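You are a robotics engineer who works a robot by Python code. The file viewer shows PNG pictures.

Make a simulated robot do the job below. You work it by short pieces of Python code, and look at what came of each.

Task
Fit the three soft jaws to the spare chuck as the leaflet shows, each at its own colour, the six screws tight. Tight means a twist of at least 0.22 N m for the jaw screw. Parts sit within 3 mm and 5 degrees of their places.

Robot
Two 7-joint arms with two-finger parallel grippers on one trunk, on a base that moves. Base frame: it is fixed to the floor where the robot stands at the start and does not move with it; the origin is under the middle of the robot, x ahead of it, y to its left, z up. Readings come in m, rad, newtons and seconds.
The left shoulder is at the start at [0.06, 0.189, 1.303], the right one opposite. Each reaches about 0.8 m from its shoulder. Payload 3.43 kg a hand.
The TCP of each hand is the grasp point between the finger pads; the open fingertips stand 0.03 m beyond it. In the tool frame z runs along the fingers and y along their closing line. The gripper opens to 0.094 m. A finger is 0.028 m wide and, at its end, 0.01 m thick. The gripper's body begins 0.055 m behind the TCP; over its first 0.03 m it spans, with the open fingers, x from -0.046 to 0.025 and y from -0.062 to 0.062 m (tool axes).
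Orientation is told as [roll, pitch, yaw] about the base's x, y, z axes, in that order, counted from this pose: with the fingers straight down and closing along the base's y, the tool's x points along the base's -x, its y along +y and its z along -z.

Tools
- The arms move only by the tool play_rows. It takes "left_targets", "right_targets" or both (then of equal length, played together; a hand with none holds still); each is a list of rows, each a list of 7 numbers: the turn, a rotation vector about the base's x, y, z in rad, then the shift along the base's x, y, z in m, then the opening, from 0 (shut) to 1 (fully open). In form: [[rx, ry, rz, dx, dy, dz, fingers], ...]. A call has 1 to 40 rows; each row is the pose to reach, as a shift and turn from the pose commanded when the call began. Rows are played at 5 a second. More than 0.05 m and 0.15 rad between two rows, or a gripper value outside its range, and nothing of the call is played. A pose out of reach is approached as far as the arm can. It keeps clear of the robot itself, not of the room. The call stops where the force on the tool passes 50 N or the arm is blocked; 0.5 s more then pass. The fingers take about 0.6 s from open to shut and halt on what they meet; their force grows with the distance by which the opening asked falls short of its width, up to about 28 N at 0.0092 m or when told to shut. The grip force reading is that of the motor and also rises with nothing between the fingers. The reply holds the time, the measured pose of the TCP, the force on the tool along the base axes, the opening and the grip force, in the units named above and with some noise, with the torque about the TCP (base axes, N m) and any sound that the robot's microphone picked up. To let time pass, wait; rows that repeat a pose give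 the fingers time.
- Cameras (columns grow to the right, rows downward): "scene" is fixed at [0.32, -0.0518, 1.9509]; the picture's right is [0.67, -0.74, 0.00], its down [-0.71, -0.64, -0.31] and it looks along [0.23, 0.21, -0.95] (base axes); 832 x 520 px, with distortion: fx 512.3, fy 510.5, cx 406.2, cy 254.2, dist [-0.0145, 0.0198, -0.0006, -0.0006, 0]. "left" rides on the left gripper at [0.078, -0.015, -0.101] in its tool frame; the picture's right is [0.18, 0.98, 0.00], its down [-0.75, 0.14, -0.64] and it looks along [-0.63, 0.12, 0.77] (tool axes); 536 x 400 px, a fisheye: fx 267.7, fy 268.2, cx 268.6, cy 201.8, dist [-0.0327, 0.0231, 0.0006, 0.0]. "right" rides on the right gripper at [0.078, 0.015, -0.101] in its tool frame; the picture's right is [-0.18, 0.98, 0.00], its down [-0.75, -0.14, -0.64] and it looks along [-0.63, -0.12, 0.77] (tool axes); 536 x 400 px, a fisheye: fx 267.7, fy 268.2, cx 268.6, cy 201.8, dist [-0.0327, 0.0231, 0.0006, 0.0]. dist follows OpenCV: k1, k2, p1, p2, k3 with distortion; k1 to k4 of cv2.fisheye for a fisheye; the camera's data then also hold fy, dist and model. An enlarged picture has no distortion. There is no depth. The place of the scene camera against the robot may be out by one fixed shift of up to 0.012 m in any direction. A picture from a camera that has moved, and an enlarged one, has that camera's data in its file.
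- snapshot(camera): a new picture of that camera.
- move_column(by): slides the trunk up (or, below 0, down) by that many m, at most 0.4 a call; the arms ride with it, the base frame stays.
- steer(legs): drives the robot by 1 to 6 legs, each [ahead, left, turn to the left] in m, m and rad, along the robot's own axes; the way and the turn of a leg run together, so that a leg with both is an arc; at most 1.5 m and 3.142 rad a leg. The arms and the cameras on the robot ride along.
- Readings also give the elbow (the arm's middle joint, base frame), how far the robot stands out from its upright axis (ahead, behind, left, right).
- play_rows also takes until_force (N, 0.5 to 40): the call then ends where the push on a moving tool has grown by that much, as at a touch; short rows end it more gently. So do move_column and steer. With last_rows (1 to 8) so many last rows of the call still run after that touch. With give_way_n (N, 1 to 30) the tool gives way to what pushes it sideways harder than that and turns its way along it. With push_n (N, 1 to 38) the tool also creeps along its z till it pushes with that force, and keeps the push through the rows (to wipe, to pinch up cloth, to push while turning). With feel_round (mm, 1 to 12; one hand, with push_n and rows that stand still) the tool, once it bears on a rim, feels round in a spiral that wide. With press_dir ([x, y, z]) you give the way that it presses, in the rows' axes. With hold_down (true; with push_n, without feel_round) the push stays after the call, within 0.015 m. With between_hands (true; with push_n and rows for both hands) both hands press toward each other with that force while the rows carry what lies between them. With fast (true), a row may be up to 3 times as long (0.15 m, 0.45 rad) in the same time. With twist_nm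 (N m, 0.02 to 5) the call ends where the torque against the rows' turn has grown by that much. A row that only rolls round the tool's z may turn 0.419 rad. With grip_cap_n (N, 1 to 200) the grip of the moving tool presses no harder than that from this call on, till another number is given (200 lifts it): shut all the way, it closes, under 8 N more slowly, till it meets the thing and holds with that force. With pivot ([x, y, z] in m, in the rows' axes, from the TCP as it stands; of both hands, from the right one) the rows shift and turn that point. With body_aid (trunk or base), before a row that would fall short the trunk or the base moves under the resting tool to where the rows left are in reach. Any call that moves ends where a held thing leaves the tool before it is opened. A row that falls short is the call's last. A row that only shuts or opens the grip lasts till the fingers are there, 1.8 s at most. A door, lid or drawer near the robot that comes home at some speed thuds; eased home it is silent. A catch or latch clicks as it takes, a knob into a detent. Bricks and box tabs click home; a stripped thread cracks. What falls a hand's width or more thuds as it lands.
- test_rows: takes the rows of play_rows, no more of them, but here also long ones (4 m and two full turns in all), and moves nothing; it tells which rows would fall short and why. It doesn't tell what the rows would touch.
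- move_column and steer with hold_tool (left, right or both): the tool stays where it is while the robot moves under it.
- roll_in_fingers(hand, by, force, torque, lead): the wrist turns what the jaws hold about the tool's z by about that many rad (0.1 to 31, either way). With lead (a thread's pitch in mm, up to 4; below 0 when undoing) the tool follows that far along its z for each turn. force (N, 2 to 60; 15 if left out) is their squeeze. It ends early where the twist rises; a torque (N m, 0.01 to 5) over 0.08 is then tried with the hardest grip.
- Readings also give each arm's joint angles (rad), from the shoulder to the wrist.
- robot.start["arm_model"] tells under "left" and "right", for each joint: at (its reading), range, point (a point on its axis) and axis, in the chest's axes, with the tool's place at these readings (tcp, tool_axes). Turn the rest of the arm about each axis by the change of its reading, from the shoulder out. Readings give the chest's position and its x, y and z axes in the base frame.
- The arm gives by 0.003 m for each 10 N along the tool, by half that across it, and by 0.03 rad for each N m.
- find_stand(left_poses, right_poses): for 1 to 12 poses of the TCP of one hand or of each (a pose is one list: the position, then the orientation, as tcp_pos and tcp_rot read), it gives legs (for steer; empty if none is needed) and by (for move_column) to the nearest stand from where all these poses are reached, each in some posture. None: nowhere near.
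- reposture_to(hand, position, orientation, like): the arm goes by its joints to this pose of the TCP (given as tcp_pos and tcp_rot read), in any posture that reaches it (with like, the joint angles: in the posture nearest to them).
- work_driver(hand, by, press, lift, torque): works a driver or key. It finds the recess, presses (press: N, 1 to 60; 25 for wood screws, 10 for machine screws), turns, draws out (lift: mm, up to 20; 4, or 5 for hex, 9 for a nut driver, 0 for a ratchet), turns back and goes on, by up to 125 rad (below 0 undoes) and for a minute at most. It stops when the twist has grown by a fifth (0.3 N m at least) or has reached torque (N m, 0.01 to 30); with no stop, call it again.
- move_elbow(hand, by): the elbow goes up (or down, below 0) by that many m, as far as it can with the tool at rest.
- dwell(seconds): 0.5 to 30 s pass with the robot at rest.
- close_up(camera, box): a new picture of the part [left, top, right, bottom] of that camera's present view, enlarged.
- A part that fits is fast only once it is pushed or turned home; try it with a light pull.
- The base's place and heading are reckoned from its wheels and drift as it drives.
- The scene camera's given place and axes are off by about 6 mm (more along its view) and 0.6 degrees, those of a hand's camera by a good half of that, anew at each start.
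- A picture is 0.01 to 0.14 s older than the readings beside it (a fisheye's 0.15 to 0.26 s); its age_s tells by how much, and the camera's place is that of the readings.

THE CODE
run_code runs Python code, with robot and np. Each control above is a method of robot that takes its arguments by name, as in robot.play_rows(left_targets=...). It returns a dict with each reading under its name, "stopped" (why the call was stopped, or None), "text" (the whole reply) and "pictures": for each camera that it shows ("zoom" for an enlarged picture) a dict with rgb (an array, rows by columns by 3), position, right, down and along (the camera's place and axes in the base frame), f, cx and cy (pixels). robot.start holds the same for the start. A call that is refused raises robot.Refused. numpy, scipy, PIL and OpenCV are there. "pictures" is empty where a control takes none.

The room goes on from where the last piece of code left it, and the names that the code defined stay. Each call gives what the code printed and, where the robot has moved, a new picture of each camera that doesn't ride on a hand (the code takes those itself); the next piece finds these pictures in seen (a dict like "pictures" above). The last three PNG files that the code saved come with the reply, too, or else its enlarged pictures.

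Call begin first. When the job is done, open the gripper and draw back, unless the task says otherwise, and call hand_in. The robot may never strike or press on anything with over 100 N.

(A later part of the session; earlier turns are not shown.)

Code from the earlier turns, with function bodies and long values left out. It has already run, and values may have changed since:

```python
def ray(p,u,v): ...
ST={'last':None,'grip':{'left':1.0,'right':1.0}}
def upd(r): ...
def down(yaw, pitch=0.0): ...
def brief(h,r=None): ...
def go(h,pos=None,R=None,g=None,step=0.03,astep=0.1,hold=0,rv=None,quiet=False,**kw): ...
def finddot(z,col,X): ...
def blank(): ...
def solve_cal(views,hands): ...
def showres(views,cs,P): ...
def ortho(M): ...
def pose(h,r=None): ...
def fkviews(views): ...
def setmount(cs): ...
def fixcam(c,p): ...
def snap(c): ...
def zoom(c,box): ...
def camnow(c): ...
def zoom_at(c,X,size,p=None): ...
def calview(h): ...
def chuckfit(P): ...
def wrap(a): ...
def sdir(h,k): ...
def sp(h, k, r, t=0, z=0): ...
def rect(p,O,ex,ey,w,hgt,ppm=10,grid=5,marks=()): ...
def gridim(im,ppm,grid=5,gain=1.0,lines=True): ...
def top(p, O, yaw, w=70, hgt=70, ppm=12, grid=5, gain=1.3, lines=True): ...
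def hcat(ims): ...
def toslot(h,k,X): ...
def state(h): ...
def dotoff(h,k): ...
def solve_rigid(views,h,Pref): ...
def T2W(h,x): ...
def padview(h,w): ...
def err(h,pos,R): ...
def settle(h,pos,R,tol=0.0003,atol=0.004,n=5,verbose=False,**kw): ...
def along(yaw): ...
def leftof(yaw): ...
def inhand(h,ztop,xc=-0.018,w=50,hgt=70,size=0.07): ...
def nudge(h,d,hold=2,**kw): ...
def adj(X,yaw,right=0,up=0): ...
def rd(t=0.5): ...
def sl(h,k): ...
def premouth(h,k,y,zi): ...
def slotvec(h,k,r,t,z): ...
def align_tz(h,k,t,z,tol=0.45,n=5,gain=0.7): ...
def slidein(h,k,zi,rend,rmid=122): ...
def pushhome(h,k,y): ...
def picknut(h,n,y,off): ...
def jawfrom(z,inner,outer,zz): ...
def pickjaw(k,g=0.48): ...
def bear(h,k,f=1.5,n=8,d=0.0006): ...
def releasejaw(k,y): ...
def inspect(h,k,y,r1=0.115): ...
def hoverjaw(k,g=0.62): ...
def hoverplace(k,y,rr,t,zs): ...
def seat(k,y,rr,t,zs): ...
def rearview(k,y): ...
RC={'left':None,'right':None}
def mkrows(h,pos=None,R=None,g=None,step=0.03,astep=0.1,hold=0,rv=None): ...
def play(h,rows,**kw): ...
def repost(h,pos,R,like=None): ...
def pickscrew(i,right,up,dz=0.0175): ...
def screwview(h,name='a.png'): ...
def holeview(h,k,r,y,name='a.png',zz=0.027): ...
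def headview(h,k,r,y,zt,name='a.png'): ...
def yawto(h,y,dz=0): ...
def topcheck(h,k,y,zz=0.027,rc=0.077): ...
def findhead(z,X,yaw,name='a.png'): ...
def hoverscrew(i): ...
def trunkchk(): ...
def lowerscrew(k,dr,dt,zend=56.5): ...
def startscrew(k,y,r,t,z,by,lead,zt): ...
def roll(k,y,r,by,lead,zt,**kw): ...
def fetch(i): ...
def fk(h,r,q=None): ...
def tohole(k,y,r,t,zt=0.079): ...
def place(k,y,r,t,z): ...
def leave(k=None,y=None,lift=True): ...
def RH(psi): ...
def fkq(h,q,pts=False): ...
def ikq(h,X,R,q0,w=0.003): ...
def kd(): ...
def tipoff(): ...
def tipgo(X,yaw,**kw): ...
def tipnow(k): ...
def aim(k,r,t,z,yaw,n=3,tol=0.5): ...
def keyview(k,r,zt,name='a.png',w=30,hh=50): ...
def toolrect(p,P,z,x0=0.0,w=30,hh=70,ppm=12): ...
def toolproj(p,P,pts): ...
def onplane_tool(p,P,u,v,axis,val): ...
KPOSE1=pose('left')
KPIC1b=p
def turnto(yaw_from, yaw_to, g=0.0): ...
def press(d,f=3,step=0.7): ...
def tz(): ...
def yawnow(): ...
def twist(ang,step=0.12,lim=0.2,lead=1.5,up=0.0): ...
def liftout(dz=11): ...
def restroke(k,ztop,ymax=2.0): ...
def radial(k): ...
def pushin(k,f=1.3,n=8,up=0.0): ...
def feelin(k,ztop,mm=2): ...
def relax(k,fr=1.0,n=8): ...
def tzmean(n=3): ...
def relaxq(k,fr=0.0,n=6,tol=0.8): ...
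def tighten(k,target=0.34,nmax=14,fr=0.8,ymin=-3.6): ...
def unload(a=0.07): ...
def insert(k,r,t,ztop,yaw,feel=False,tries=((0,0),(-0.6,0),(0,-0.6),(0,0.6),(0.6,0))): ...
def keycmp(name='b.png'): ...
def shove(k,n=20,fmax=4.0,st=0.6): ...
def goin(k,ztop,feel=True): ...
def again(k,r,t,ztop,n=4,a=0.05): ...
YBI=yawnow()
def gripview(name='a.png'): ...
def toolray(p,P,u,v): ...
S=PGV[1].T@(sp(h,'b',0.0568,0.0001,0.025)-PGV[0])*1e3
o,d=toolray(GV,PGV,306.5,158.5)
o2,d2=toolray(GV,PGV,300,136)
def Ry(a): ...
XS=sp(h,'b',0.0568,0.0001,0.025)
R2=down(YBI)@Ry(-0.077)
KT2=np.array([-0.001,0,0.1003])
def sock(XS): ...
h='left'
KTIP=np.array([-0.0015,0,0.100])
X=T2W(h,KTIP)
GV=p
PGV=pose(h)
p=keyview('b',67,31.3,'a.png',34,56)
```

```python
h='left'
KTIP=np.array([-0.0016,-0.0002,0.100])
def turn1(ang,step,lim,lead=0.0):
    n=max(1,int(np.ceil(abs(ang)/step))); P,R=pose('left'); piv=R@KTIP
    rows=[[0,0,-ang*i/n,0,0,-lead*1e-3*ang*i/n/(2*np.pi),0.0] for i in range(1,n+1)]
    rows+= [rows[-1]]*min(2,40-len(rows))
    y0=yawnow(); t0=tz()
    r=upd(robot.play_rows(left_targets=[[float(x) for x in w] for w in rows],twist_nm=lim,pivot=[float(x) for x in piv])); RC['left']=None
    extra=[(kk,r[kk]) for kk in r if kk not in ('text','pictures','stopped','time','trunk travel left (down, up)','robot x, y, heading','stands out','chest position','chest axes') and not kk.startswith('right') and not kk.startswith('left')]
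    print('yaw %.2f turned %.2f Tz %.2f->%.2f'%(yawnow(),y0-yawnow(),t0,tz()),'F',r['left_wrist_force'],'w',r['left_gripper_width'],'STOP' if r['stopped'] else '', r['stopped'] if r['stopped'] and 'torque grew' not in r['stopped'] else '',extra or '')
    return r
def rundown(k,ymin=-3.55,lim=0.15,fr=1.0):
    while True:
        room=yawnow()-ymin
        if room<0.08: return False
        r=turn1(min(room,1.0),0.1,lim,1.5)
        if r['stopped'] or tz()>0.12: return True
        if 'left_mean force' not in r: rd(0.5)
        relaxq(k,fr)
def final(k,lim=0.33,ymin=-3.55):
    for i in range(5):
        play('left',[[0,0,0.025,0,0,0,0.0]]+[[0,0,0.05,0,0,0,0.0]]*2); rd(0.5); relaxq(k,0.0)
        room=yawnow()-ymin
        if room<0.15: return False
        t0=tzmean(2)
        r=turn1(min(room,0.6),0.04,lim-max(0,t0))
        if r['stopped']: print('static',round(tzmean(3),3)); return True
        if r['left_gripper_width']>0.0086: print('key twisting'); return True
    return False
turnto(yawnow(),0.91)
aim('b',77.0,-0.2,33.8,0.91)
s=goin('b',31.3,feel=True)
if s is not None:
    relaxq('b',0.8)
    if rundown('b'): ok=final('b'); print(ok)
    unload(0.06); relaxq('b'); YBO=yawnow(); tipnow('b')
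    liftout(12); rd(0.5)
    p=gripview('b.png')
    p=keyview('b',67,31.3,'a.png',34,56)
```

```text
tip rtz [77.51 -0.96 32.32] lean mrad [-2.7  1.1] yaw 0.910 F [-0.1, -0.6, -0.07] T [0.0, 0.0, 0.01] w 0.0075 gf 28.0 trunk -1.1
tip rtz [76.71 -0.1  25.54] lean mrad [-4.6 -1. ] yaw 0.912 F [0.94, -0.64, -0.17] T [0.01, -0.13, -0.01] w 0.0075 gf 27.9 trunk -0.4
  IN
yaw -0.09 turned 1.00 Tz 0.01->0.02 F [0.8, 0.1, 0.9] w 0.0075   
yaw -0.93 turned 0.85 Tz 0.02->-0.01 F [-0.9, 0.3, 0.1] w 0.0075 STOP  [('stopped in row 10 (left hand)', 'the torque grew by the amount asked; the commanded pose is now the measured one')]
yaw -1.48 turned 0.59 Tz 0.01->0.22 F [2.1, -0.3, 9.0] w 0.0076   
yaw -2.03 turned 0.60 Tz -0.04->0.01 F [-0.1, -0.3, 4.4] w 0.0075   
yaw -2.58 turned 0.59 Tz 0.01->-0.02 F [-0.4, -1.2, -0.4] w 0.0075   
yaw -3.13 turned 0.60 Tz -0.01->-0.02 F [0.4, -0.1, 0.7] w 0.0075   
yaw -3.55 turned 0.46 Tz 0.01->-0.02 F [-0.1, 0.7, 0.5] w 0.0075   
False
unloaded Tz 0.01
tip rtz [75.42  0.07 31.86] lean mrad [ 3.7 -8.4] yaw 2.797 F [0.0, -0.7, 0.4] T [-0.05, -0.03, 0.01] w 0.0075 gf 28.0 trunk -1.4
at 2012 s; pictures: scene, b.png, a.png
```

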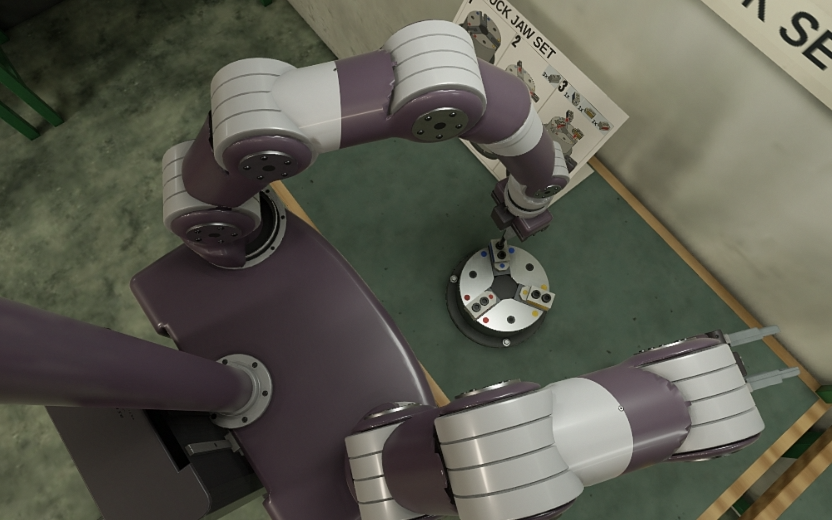

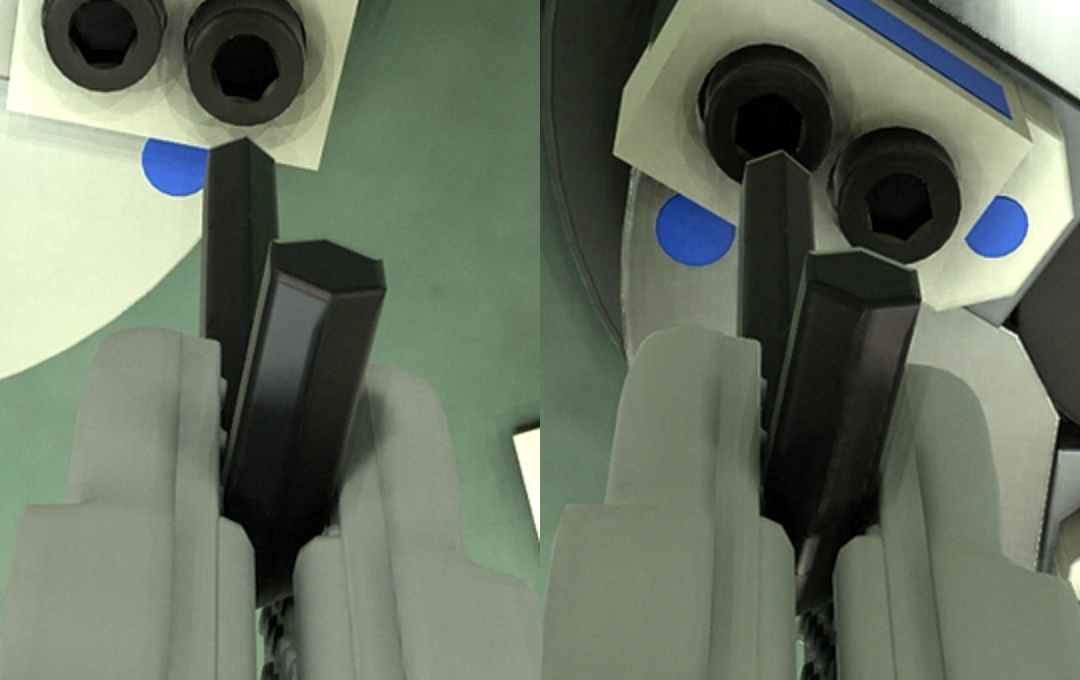

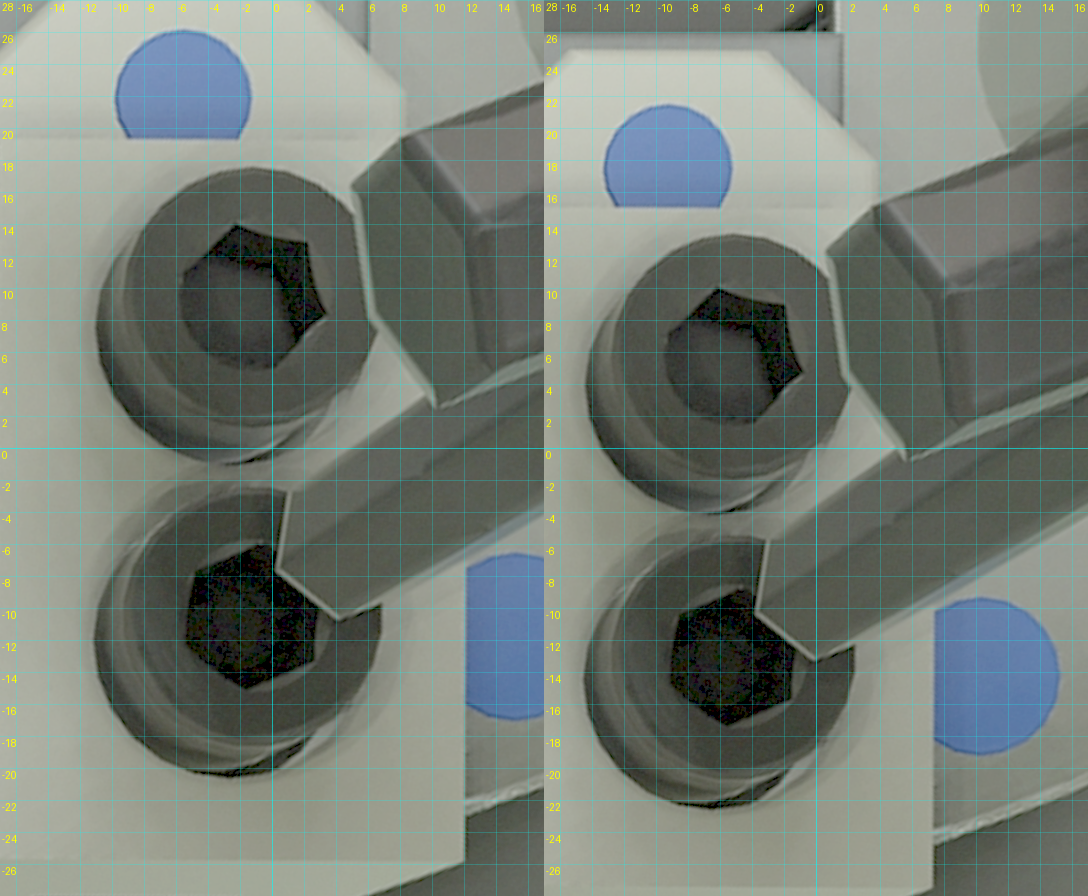

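```python
h='left'
tipgo(sp(h,'b',0.085,0,0.06),-3.49,step=0.005,hold=3); rd(1.0)
def heads(k,zt=31.3,w=24,hh=42,ppm=16,p=None):
    y=wrap(sdir('left',k)+np.pi)
    if p is None: p=zoom_at('left',sp('left',k,0.067,0,0.032),0.05)
    return top(p,sp('left',k,0.067,0,zt/1e3),y,w,hh,ppm,2,2.8),p
ims=[]; ts=[]
for i in range(3):
    im,p=heads('b'); ims.append(im); ts.append(ST['last']['time'])
    if i<2: rd(30)
print(ts); hcat(ims).save('a.png')
```

```text
[2019.8, 2051.1, 2082.4]
at 2084 s; pictures: scene, a.png
```

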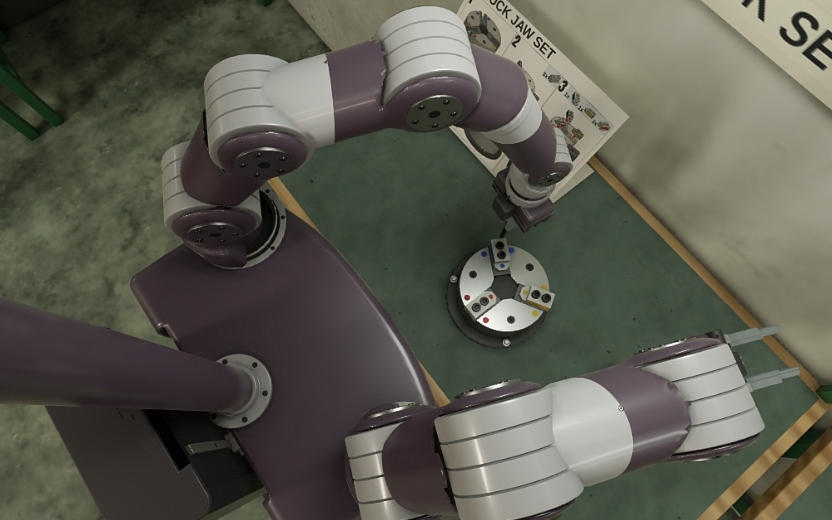

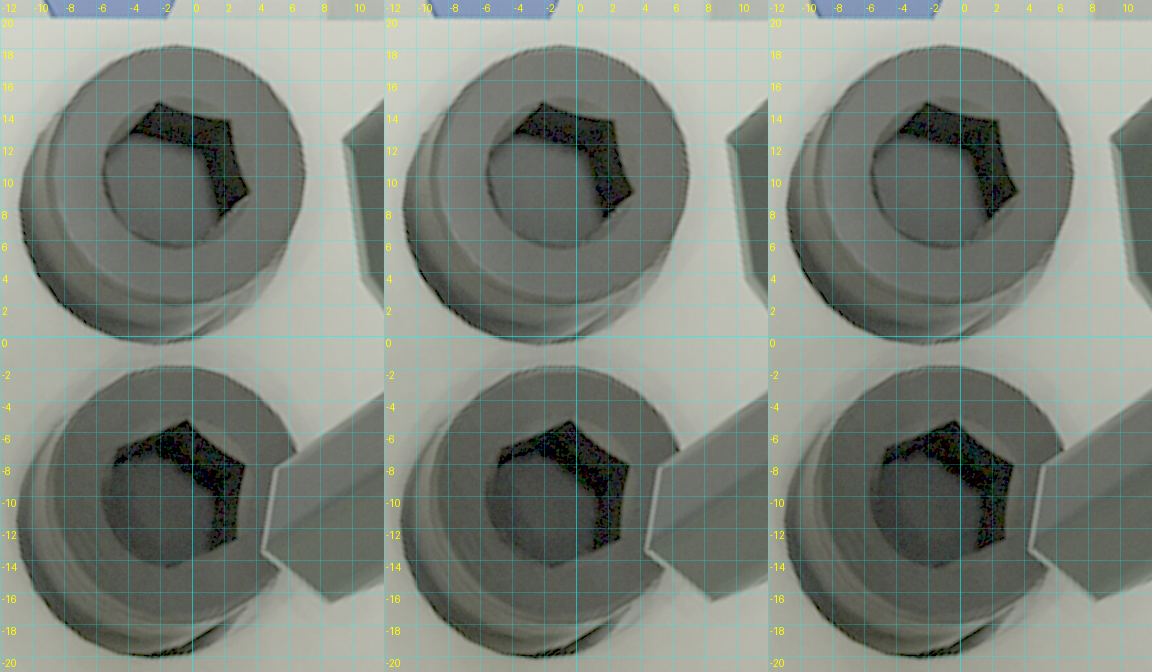

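```python
h='left'
def relaxq(k,fr=0.0,n=5,tol=0.8):
    for i in range(n):
        Fr,Ft=radial(k)
        dr=np.clip(0.35*(Fr-fr),-0.5,0.7) if abs(Fr-fr)>tol else 0
        dt=np.clip(0.35*Ft,-0.7,0.7) if abs(Ft)>tol else 0
        d=slotvec('left',k,dr,dt,0)
        if np.linalg.norm(d)<1e-6: break
        r=play('left',[[0,0,0,*d,0.0]]*3)
def turn1(ang,step,lim,lead=0.0,**kw):
    n=max(1,int(np.ceil(abs(ang)/step))); P,R=pose('left'); piv=R@KTIP
    rows=[[0,0,-ang*i/n,0,0,-lead*1e-3*ang*i/n/(2*np.pi),0.0] for i in range(1,n+1)]
    rows+= [rows[-1]]*min(2,40-len(rows))
    y0=yawnow(); t0=tz()
    r=upd(robot.play_rows(left_targets=[[float(x) for x in w] for w in rows],twist_nm=lim,pivot=[float(x) for x in piv],**kw)); RC['left']=None
    extra=[(kk,r[kk]) for kk in r if kk not in ('text','pictures','stopped','time','trunk travel left (down, up)','robot x, y, heading','stands out','chest position','chest axes') and not kk.startswith('right') and not kk.startswith('left') and not kk.startswith('stopped')]
    print('yaw %.2f turned %.2f Tz %.2f->%.2f'%(yawnow(),y0-yawnow(),t0,tz()),'F',r['left_wrist_force'],'w',r['left_gripper_width'],'z %.1f'%((r['left_tcp_pos'][2]-0.9734)*1e3-100),'STOP' if r['stopped'] else '', r['stopped'] if r['stopped'] and 'torque grew' not in r['stopped'] else '',extra or '')
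    return r
turnto(yawnow(),0.705)
aim('b',76.9,0.0,33.8,0.705)
s=goin('b',31.3,feel=True)
if s is not None:
    relaxq('b',0.0)
    r=turn1(0.8,0.04,0.33,push_n=5); print('static',tzmean(3)); tipnow('b')
    p=gripview('b.png')
```

```text
tip rtz [76.62 -0.13 35.94] lean mrad [-3.  -2.4] yaw 0.708 F [0.1, -0.21, -0.26] T [-0.01, 0.0, 0.0] w 0.0075 gf 27.6 trunk -1.4
tip rtz [75.78  0.2  31.01] lean mrad [-1.4 -3.5] yaw 0.708 F [0.58, -0.27, 0.52] T [-0.1, -0.13, -0.02] w 0.0075 gf 28.0 trunk -1.3
  feel: None [0.0008, -0.0007, -0.001] 2122.4
tip rtz [75.99  1.2  24.55] lean mrad [-1.7 -1.9] yaw 0.689 F [-0.62, 0.73, 6.86] T [0.24, 0.12, 0.07] w 0.0075 gf 27.9 trunk -0.2
  IN by feel
yaw 0.46 turned 0.24 Tz 0.06->0.21 F [-4.9, 2.4, 12.3] w 0.0076 z 24.1 STOP  
static 0.19666666666666668
tip rtz [76.47 -0.13 25.51] lean mrad [-10.1  10.3] yaw 0.462 F [-1.43, 1.69, 1.54] T [0.17, 0.11, 0.2] w 0.0076 gf 27.3 trunk -0.7
at 2132 s; pictures: scene, b.png
```

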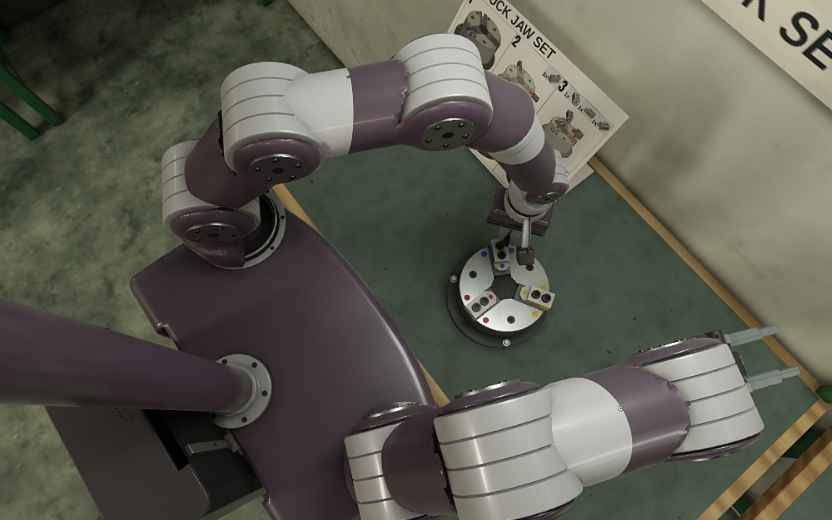

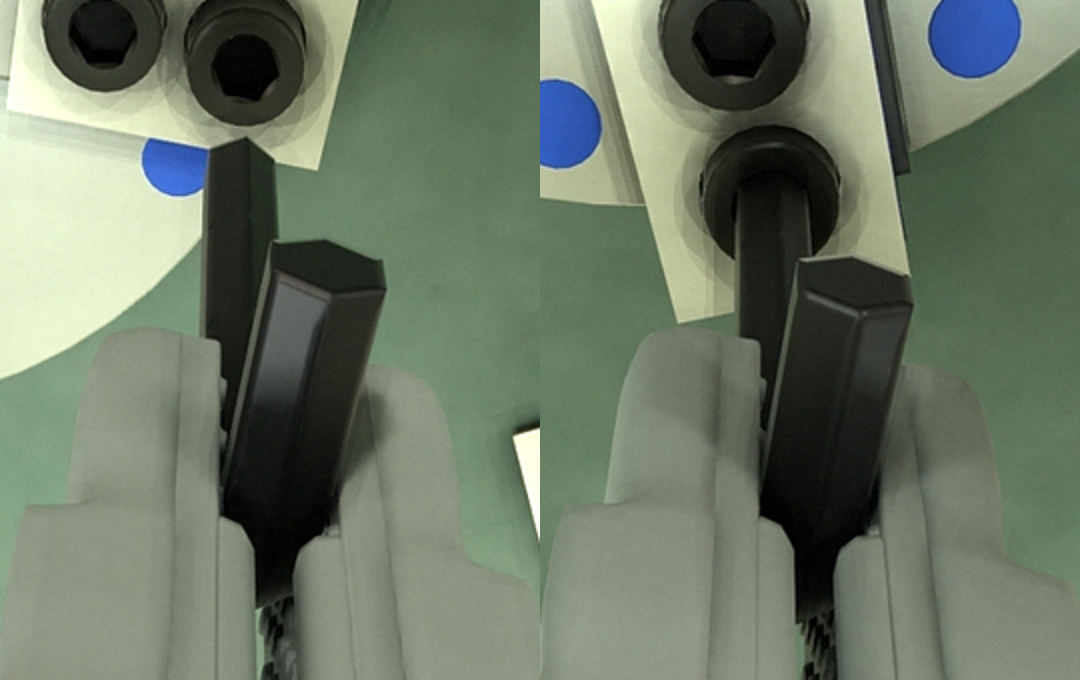

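```python
h='left'
def creepup(k,target=0.30,step=0.15,nmax=12,ymin=-3.55,push=4):
    hist=[]
    for i in range(nmax):
        if yawnow()-ymin<step: return False,hist
        r=turn1(step,0.05,1.0,**({'push_n':push} if push else {}))
        t=tzmean(2) if tz()>0.2 else tz(); hist.append(round(t,2)); print('     held %.3f'%t,ST['last'].get('left_mean force'))
        if t>=target: return True,hist
        if ST['last']['left_gripper_width']>0.0088: print('key twisting'); return None,hist
        Fr,Ft=radial(k)
        if np.hypot(Fr,Ft)>2.5: relaxq(k,0.0,n=2)
    return False,hist
ok,hist=creepup('b'); print(ok,hist); tipnow('b')
p=gripview('b.png')
```

```text
yaw 0.32 turned 0.14 Tz 0.20->0.32 F [-4.1, 1.8, 15.5] w 0.0076 z 23.7   
     held 0.330 [-0.56, 1.85, 2.33]
True [0.33]
tip rtz [76.2  -1.13 25.05] lean mrad [-11.6  12.6] yaw 0.322 F [-0.56, 1.85, 2.33] T [0.26, 0.08, 0.34] w 0.0077 gf 27.7 trunk -0.8
at 2140 s; pictures: scene, b.png
```

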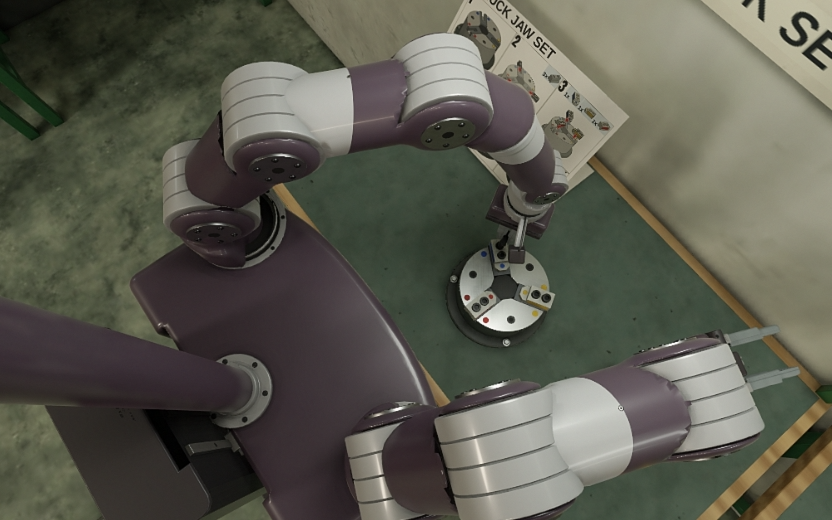

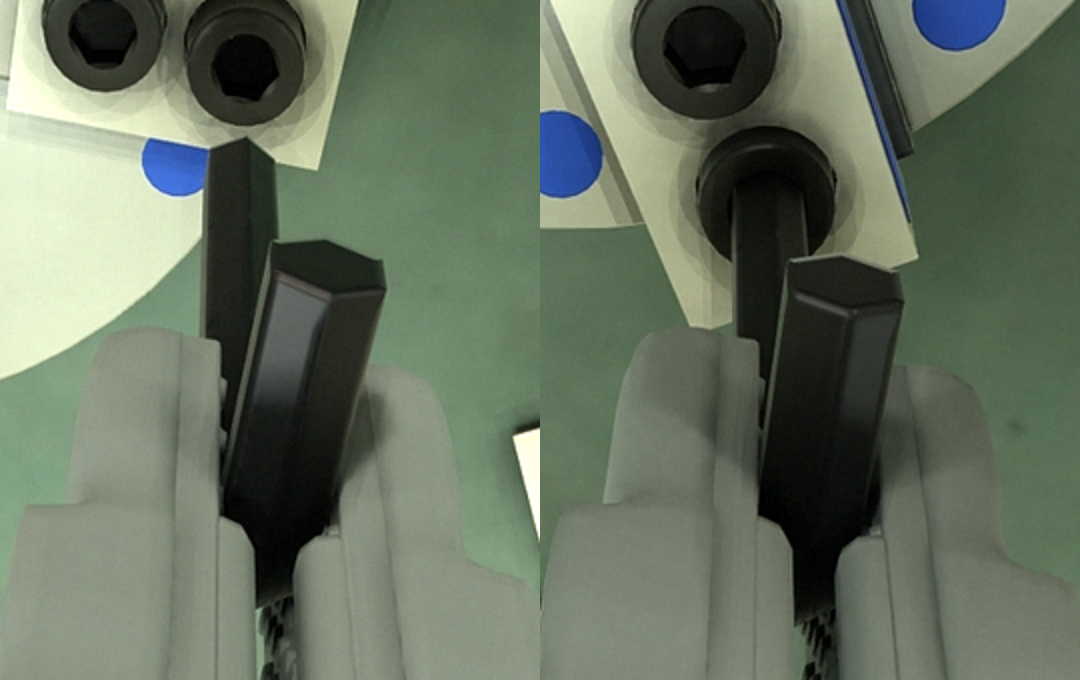

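```python
h='left'
relaxq('b',0.0,n=2)
ok,hist=creepup('b',target=0.30,step=0.12,nmax=5,push=3); print(ok,hist)
def release(k):
    for i in range(8):
        if tz()<0.06: break
        play('left',[[0,0,0.025,0,0,0,0.0]]+[[0,0,0.05,0,0,0,0.0]]*2)
    rd(0.5); relaxq(k,0.0); y=yawnow(); tipnow(k); liftout(13); return y
YBO=release('b')
tipgo(sp(h,'b',0.067,0,0.05),-0.7,step=0.005,hold=3); rd(0.5)
im,p=heads('b'); im.save('a.png'); p=gripview('b.png')
```

```text
yaw 0.20 turned 0.12 Tz 0.33->0.37 F [2.6, 0.1, -5.2] w 0.008 z 23.5   
     held 0.385 [0.3, 0.73, 3.67]
True [0.39]
tip rtz [76.25 -0.46 25.37] lean mrad [-5.8  6.8] yaw 0.286 F [-0.17, -0.17, -0.26] T [-0.09, 0.05, 0.02] w 0.0076 gf 28.1 trunk -2.1
at 2161 s; pictures: scene, a.png, b.png
```

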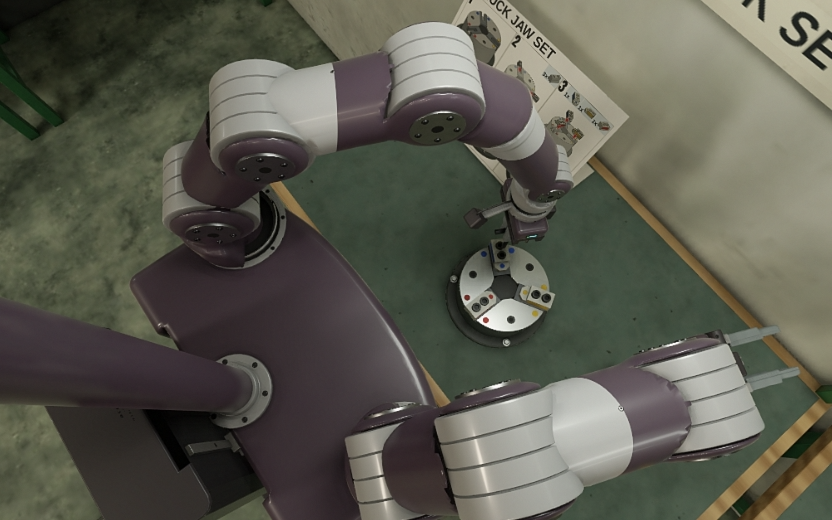

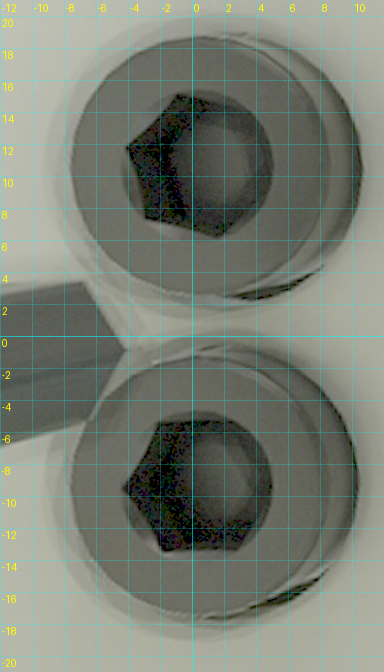

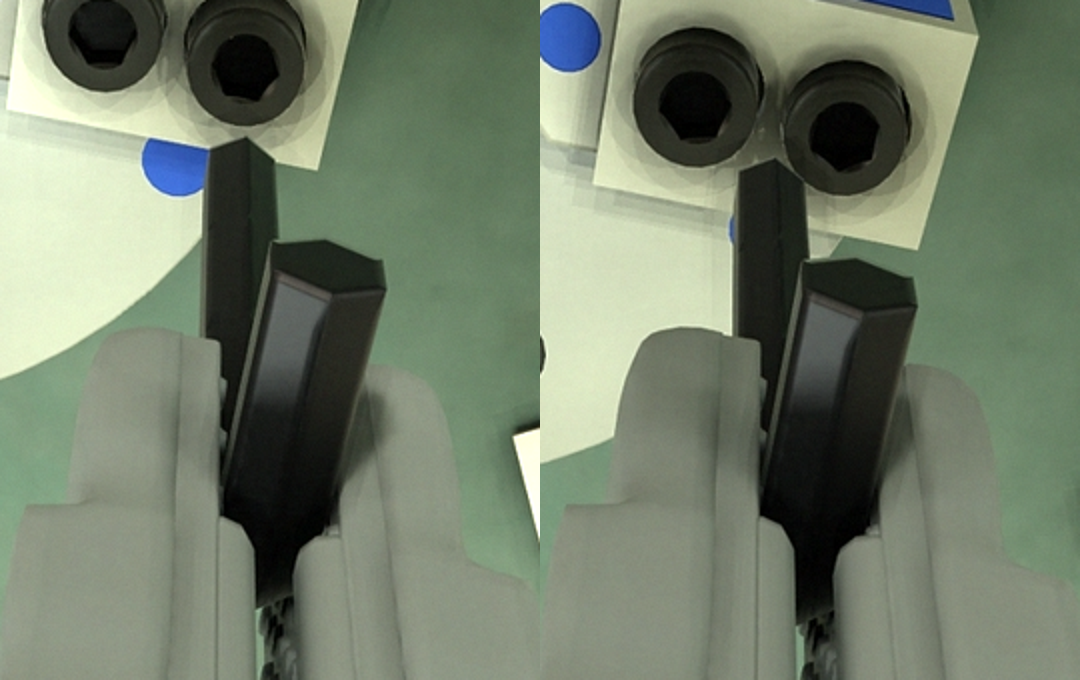

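```python
h='left'
def settip(p,u,v,z):
    global KTIP
    o,d=toolray(p,pose('left'),(u-540)/2+130,v/2+60); X=o+d*(z-o[2])/d[2]
    KTIP=np.array([X[0]-4.6,X[1],z])/1e3; print('KTIP',KTIP*1e3)
settip(p,775,159,99.3)
def phase2yaw(k,deg,near):
    y=wrap(sdir('left',k)+np.pi)+np.pi/2+np.radians(deg)
    return y+np.round((near-y)/(np.pi/3))*np.pi/3
print(phase2yaw('b',46,0),phase2yaw('b',0.5,-0.7))
y=phase2yaw('b',46,0)
turnto(yawnow(),y)
aim('b',56.6,0.0,33.5,y)
s=goin('b',31.0,feel=True)
if s is not None:
    relaxq('b',0.0)
    ok,hist=creepup('b',target=0.30,step=0.12,nmax=10,push=3); print(ok,hist)
    YBI=release('b')
    tipgo(sp(h,'b',0.067,0,0.05),-0.7,step=0.005,hold=3); rd(0.5)
    im,p=heads('b'); im.save('a.png'); p=gripview('b.png')
```

```text
KTIP [-2.3109 -1.0273 99.3   ]
0.08854936801971047 -0.7055754416377095
tip rtz [57.07  0.04 32.95] lean mrad [1.9 0.4] yaw 0.091 F [0.14, -0.34, -0.33] T [0.01, 0.01, 0.02] w 0.0076 gf 28.0 trunk -2.1
tip rtz [57.05  1.3  30.67] lean mrad [ 3.4 -1. ] yaw 0.091 F [0.3, -0.1, 0.22] T [-0.01, 0.04, -0.02] w 0.0076 gf 28.0 trunk -1.1
  feel: None [0.0, -0.001, -0.0006] 2191.8
tip rtz [56.6   1.84 24.23] lean mrad [1.  0.1] yaw 0.075 F [-0.01, 0.93, 6.49] T [0.01, 0.09, -0.01] w 0.0076 gf 28.1 trunk -0.6
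  IN by feel
yaw -0.02 turned 0.10 Tz -0.01->0.25 F [-3.5, -0.3, 8.7] w 0.0077 z 23.2   
     held 0.255 [-1.57, 0.26, 0.34]
yaw -0.13 turned 0.11 Tz 0.26->0.43 F [-4.3, 0.1, 10.9] w 0.0078 z 21.9   
     held 0.400 [-1.98, -0.42, 3.42]
True [0.26, 0.4]
tip rtz [57.52  2.24 24.91] lean mrad [ 1.7 -0.5] yaw -0.049 F [-0.14, 0.13, 6.03] T [-0.08, 0.02, -0.02] w 0.0076 gf 28.2 trunk -0.6
at 2210 s; pictures: scene, a.png, b.png
```

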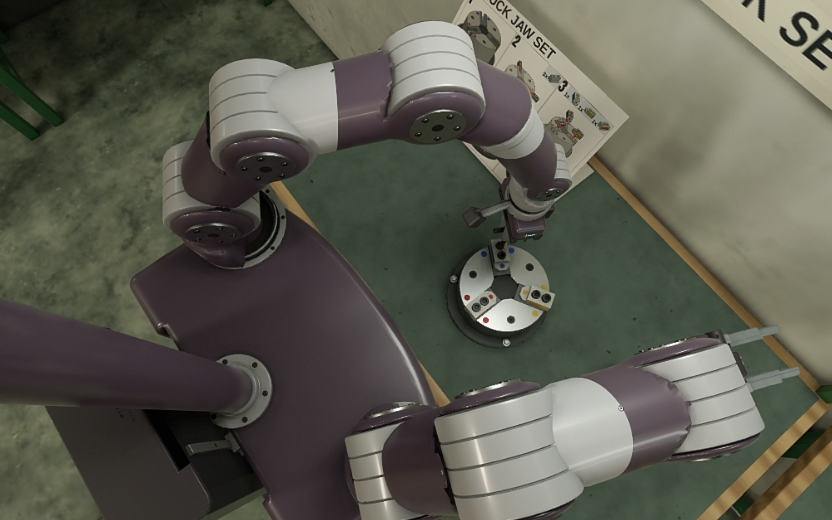

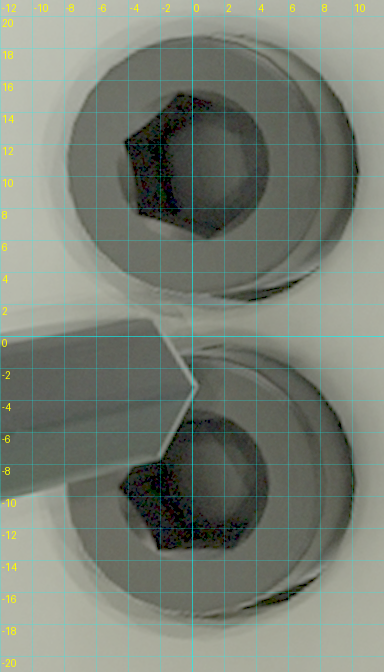

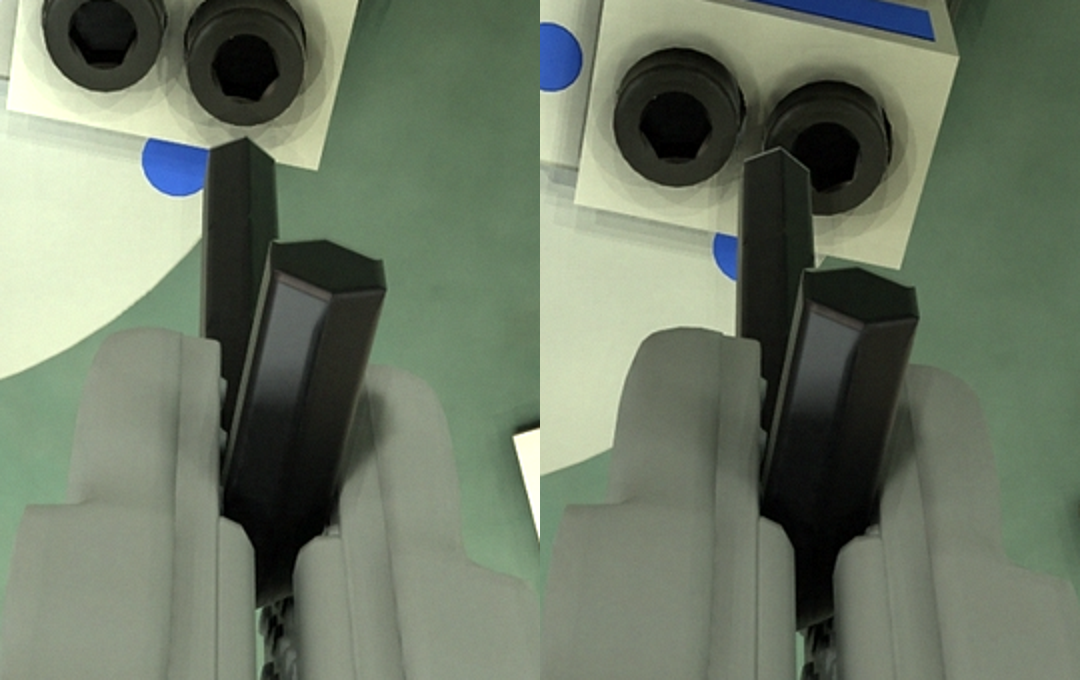

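```python
h='left'
settip(p,779,147,98.3)
def ylim():
    y=yawnow(); j7=ST['last']['left_joint angles'][6]; return y-(j7+2.9), y+(2.9-j7)
tipgo(sp(h,'b',0.067,0,0.075),-0.7,step=0.01)
yrd=wrap(sdir(h,'r')+np.pi); print(yrd)
tipgo(sp(h,'r',0.067,0,0.075),-0.2,step=0.02)
turnto(yawnow(),yrd+np.pi/2)
tipgo(sp(h,'r',0.067,0,0.055),yrd+np.pi/2,step=0.005,hold=3); rd(0.5); tipnow('r'); print(ylim(),ST['last']['left_joint angles'])
im,p=heads('r',31.5); im2=top(p,sp(h,'r',0.067,0,0.034),yrd,24,42,16,2,2.8); hcat([im,im2]).save('a.png')
```

```text
KTIP [-0.3874 -0.904  98.3   ]
-0.19070331229938198
tip rtz [66.29 -0.61 54.4 ] lean mrad [-1.2 -2.2] yaw 1.376 F [-0.07, -0.06, 0.11] T [0.0, -0.03, -0.01] w 0.0076 gf 27.3 trunk -1.0
(np.float64(-3.874950647043801), np.float64(1.9250493529561985)) [-0.784, 0.492, 0.642, 1.59, 0.007, 0.415, 2.351]
at 2225 s; pictures: scene, a.png
```

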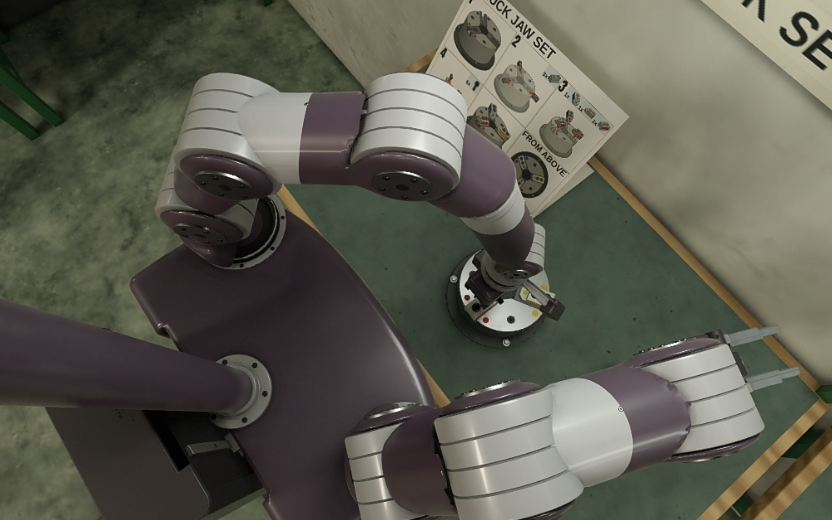

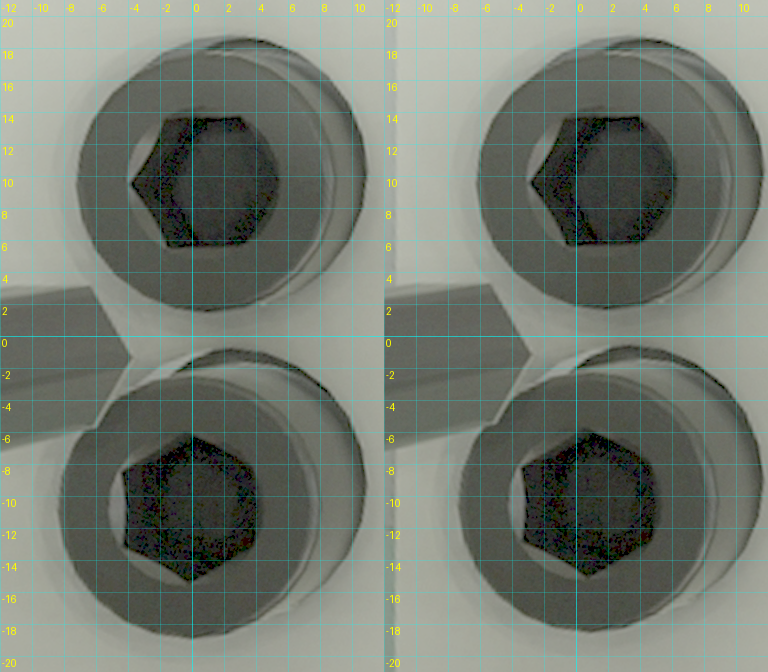

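```python
h='left'
KTIP[0]-=0.0005
def goin(k,ztop,feel=True):
    s=toslot('left',k,T2W('left',KTIP))
    rr=press(s[2]-ztop+9,4,0.6); rd(0.5); s=tipnow(k)
    if s[2]>=ztop-4.3:
        rows=[[0,0,a,0,0,0,0.0] for a in [0,0,0.03,0.06,0.03,0,-0.03,-0.06,-0.03,0,0,0,0,0,0]]
        rr=upd(robot.play_rows(left_targets=rows,push_n=4)); RC['left']=None; rd(0.5); s=tipnow(k)
    if s[2]<ztop-4.3: print('  IN'); return s
    if feel:
        rr=upd(robot.play_rows(left_targets=[[0,0,0,0,0,0,0.0]]*3,push_n=5,feel_round=2)); RC['left']=None
        print('  feel:',rr['stopped'],rr.get('the left tool went since the first touch'),rr['time']); rd(0.5); s=tipnow(k)
        if s[2]<ztop-4.3: print('  IN by feel'); return s
    print('  not in'); return None
def ease():
    for i in range(3):
        L=ST['last']; F=np.array(L.get('left_mean force',L['left_wrist_force']))
        if F[2]<1.5: break
        play('left',[[0,0,0,0,0,min(1.0,0.25*F[2])*1e-3,0.0]]*3)
def rundown(k,fr=1.0,thr=0.10):
    while True:
        room=yawnow()-ylim()[0]
        if room<0.08: return False
        r=turn1(min(room,0.7),0.1,0.25,1.5); rd(0.5); t=tz()
        if t>thr:
            t=(t+tzmean(2))/2
            if t>thr: print('   bites',round(t,3)); return True
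        relaxq(k,fr,n=3)
y=phase2yaw('r',1,1.4)
aim('r',57.3,-0.3,34.0,y)
s=goin('r',31.5,feel=True)
if s is not None:
    ease(); relaxq('r',1.0); tipnow('r')
    ok=rundown('r'); print(ok); tipnow('r')
```

```text
tip rtz [56.99 -0.71 33.97] lean mrad [ 0.7 -4.6] yaw 1.399 F [-0.1, -0.26, -0.42] T [-0.03, 0.04, 0.0] w 0.0076 gf 28.4 trunk -1.0
tip rtz [57.9  -1.42 32.71] lean mrad [ 0.1 -3.8] yaw 1.398 F [-0.1, 0.25, 0.15] T [0.03, 0.02, 0.04] w 0.0076 gf 28.0 trunk -0.7
tip rtz [58.24 -1.4  32.47] lean mrad [3.9 4.8] yaw 1.398 F [0.34, 0.03, 2.76] T [-0.01, -0.07, -0.02] w 0.0076 gf 28.1 trunk -0.6
  feel: stopped in row 3 (left hand): it sank and bears again, or is held from two sides; the commanded pose is now the measured one [0.003, 0.0006, -0.006] 2251.4
tip rtz [55.91 -0.24 25.29] lean mrad [-0.1  9.3] yaw 1.405 F [0.09, 0.73, -0.29] T [0.06, 0.02, 0.01] w 0.0076 gf 27.7 trunk 0.3
  IN by feel
tip rtz [55.91 -0.24 25.29] lean mrad [-0.1  9.3] yaw 1.405 F [-0.57, 0.57, -0.5] T [0.06, 0.01, 0.04] w 0.0076 gf 28.2 trunk 0.3
yaw 0.71 turned 0.70 Tz 0.04->0.04 F [-1.5, -0.2, -0.9] w 0.0076 z 21.9   
yaw 0.01 turned 0.70 Tz 0.00->0.00 F [-2.2, 0.1, 0.3] w 0.0076 z 23.6   
yaw -0.70 turned 0.71 Tz 0.04->-0.02 F [-0.6, 0.8, -1.2] w 0.0076 z 22.4   
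yaw -1.39 turned 0.70 Tz -0.03->0.01 F [-2.3, 0.9, 2.8] w 0.0076 z 22.9   
yaw -2.10 turned 0.71 Tz 0.00->0.00 F [-1.2, 0.7, 3.2] w 0.0076 z 23.0   
yaw -2.80 turned 0.70 Tz 0.00->0.07 F [0.1, 1.3, 3.2] w 0.0076 z 22.0   
   bites 0.105
True
tip rtz [57.53  0.98 24.67] lean mrad [-6.5  5.7] yaw -2.797 F [-0.42, 1.0, 2.84] T [0.01, 0.02, 0.06] w 0.0076 gf 28.3 trunk 0.1
at 2283 s; pictures: scene
```

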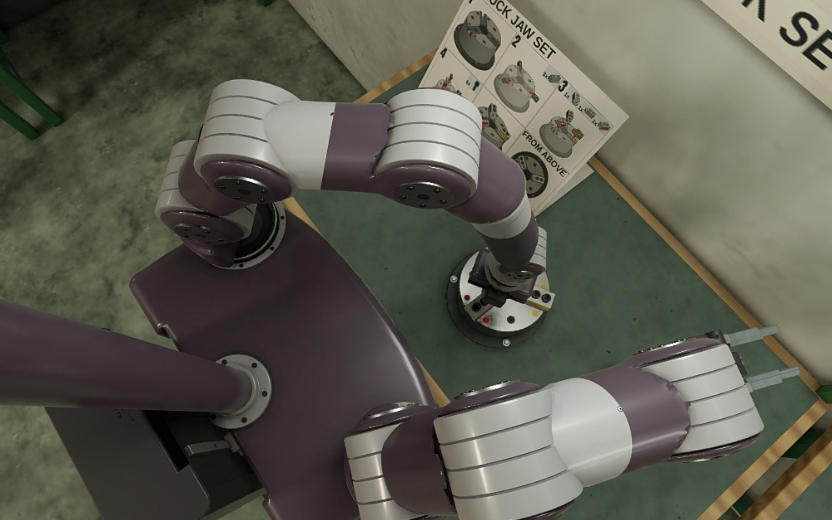

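```python
h='left'
r=turn1(0.25,0.05,0.25); print(tzmean(2))
YRI=release('r')
tipgo(sp(h,'r',0.067,0,0.05),YRI,step=0.005)
turnto(yawnow(),yrd+np.pi/2)
tipgo(sp(h,'r',0.067,0,0.055),yrd+np.pi/2,step=0.005,hold=3); rd(0.5); tipnow('r')
im,p=heads('r',31.5); im2=top(p,sp(h,'r',0.067,0,0.034),yrd,24,42,16,2,2.8); hcat([im,im2]).save('a.png'); p=gripview('b.png')
```

```text
yaw -3.04 turned 0.24 Tz 0.06->0.10 F [1.5, 1.5, 1.6] w 0.0076 z 22.0   
0.095
tip rtz [56.49 -0.68 25.59] lean mrad [-0.3 -3.1] yaw -3.001 F [0.24, 0.13, 2.75] T [0.03, -0.05, 0.02] w 0.0076 gf 28.1 trunk 0.1
tip rtz [66.73 -0.39 54.47] lean mrad [ 2.7 -4.4] yaw 1.382 F [0.05, 0.45, -0.47] T [0.03, -0.01, -0.03] w 0.0076 gf 28.0 trunk 0.0
at 2312 s; pictures: scene, a.png, b.png
```

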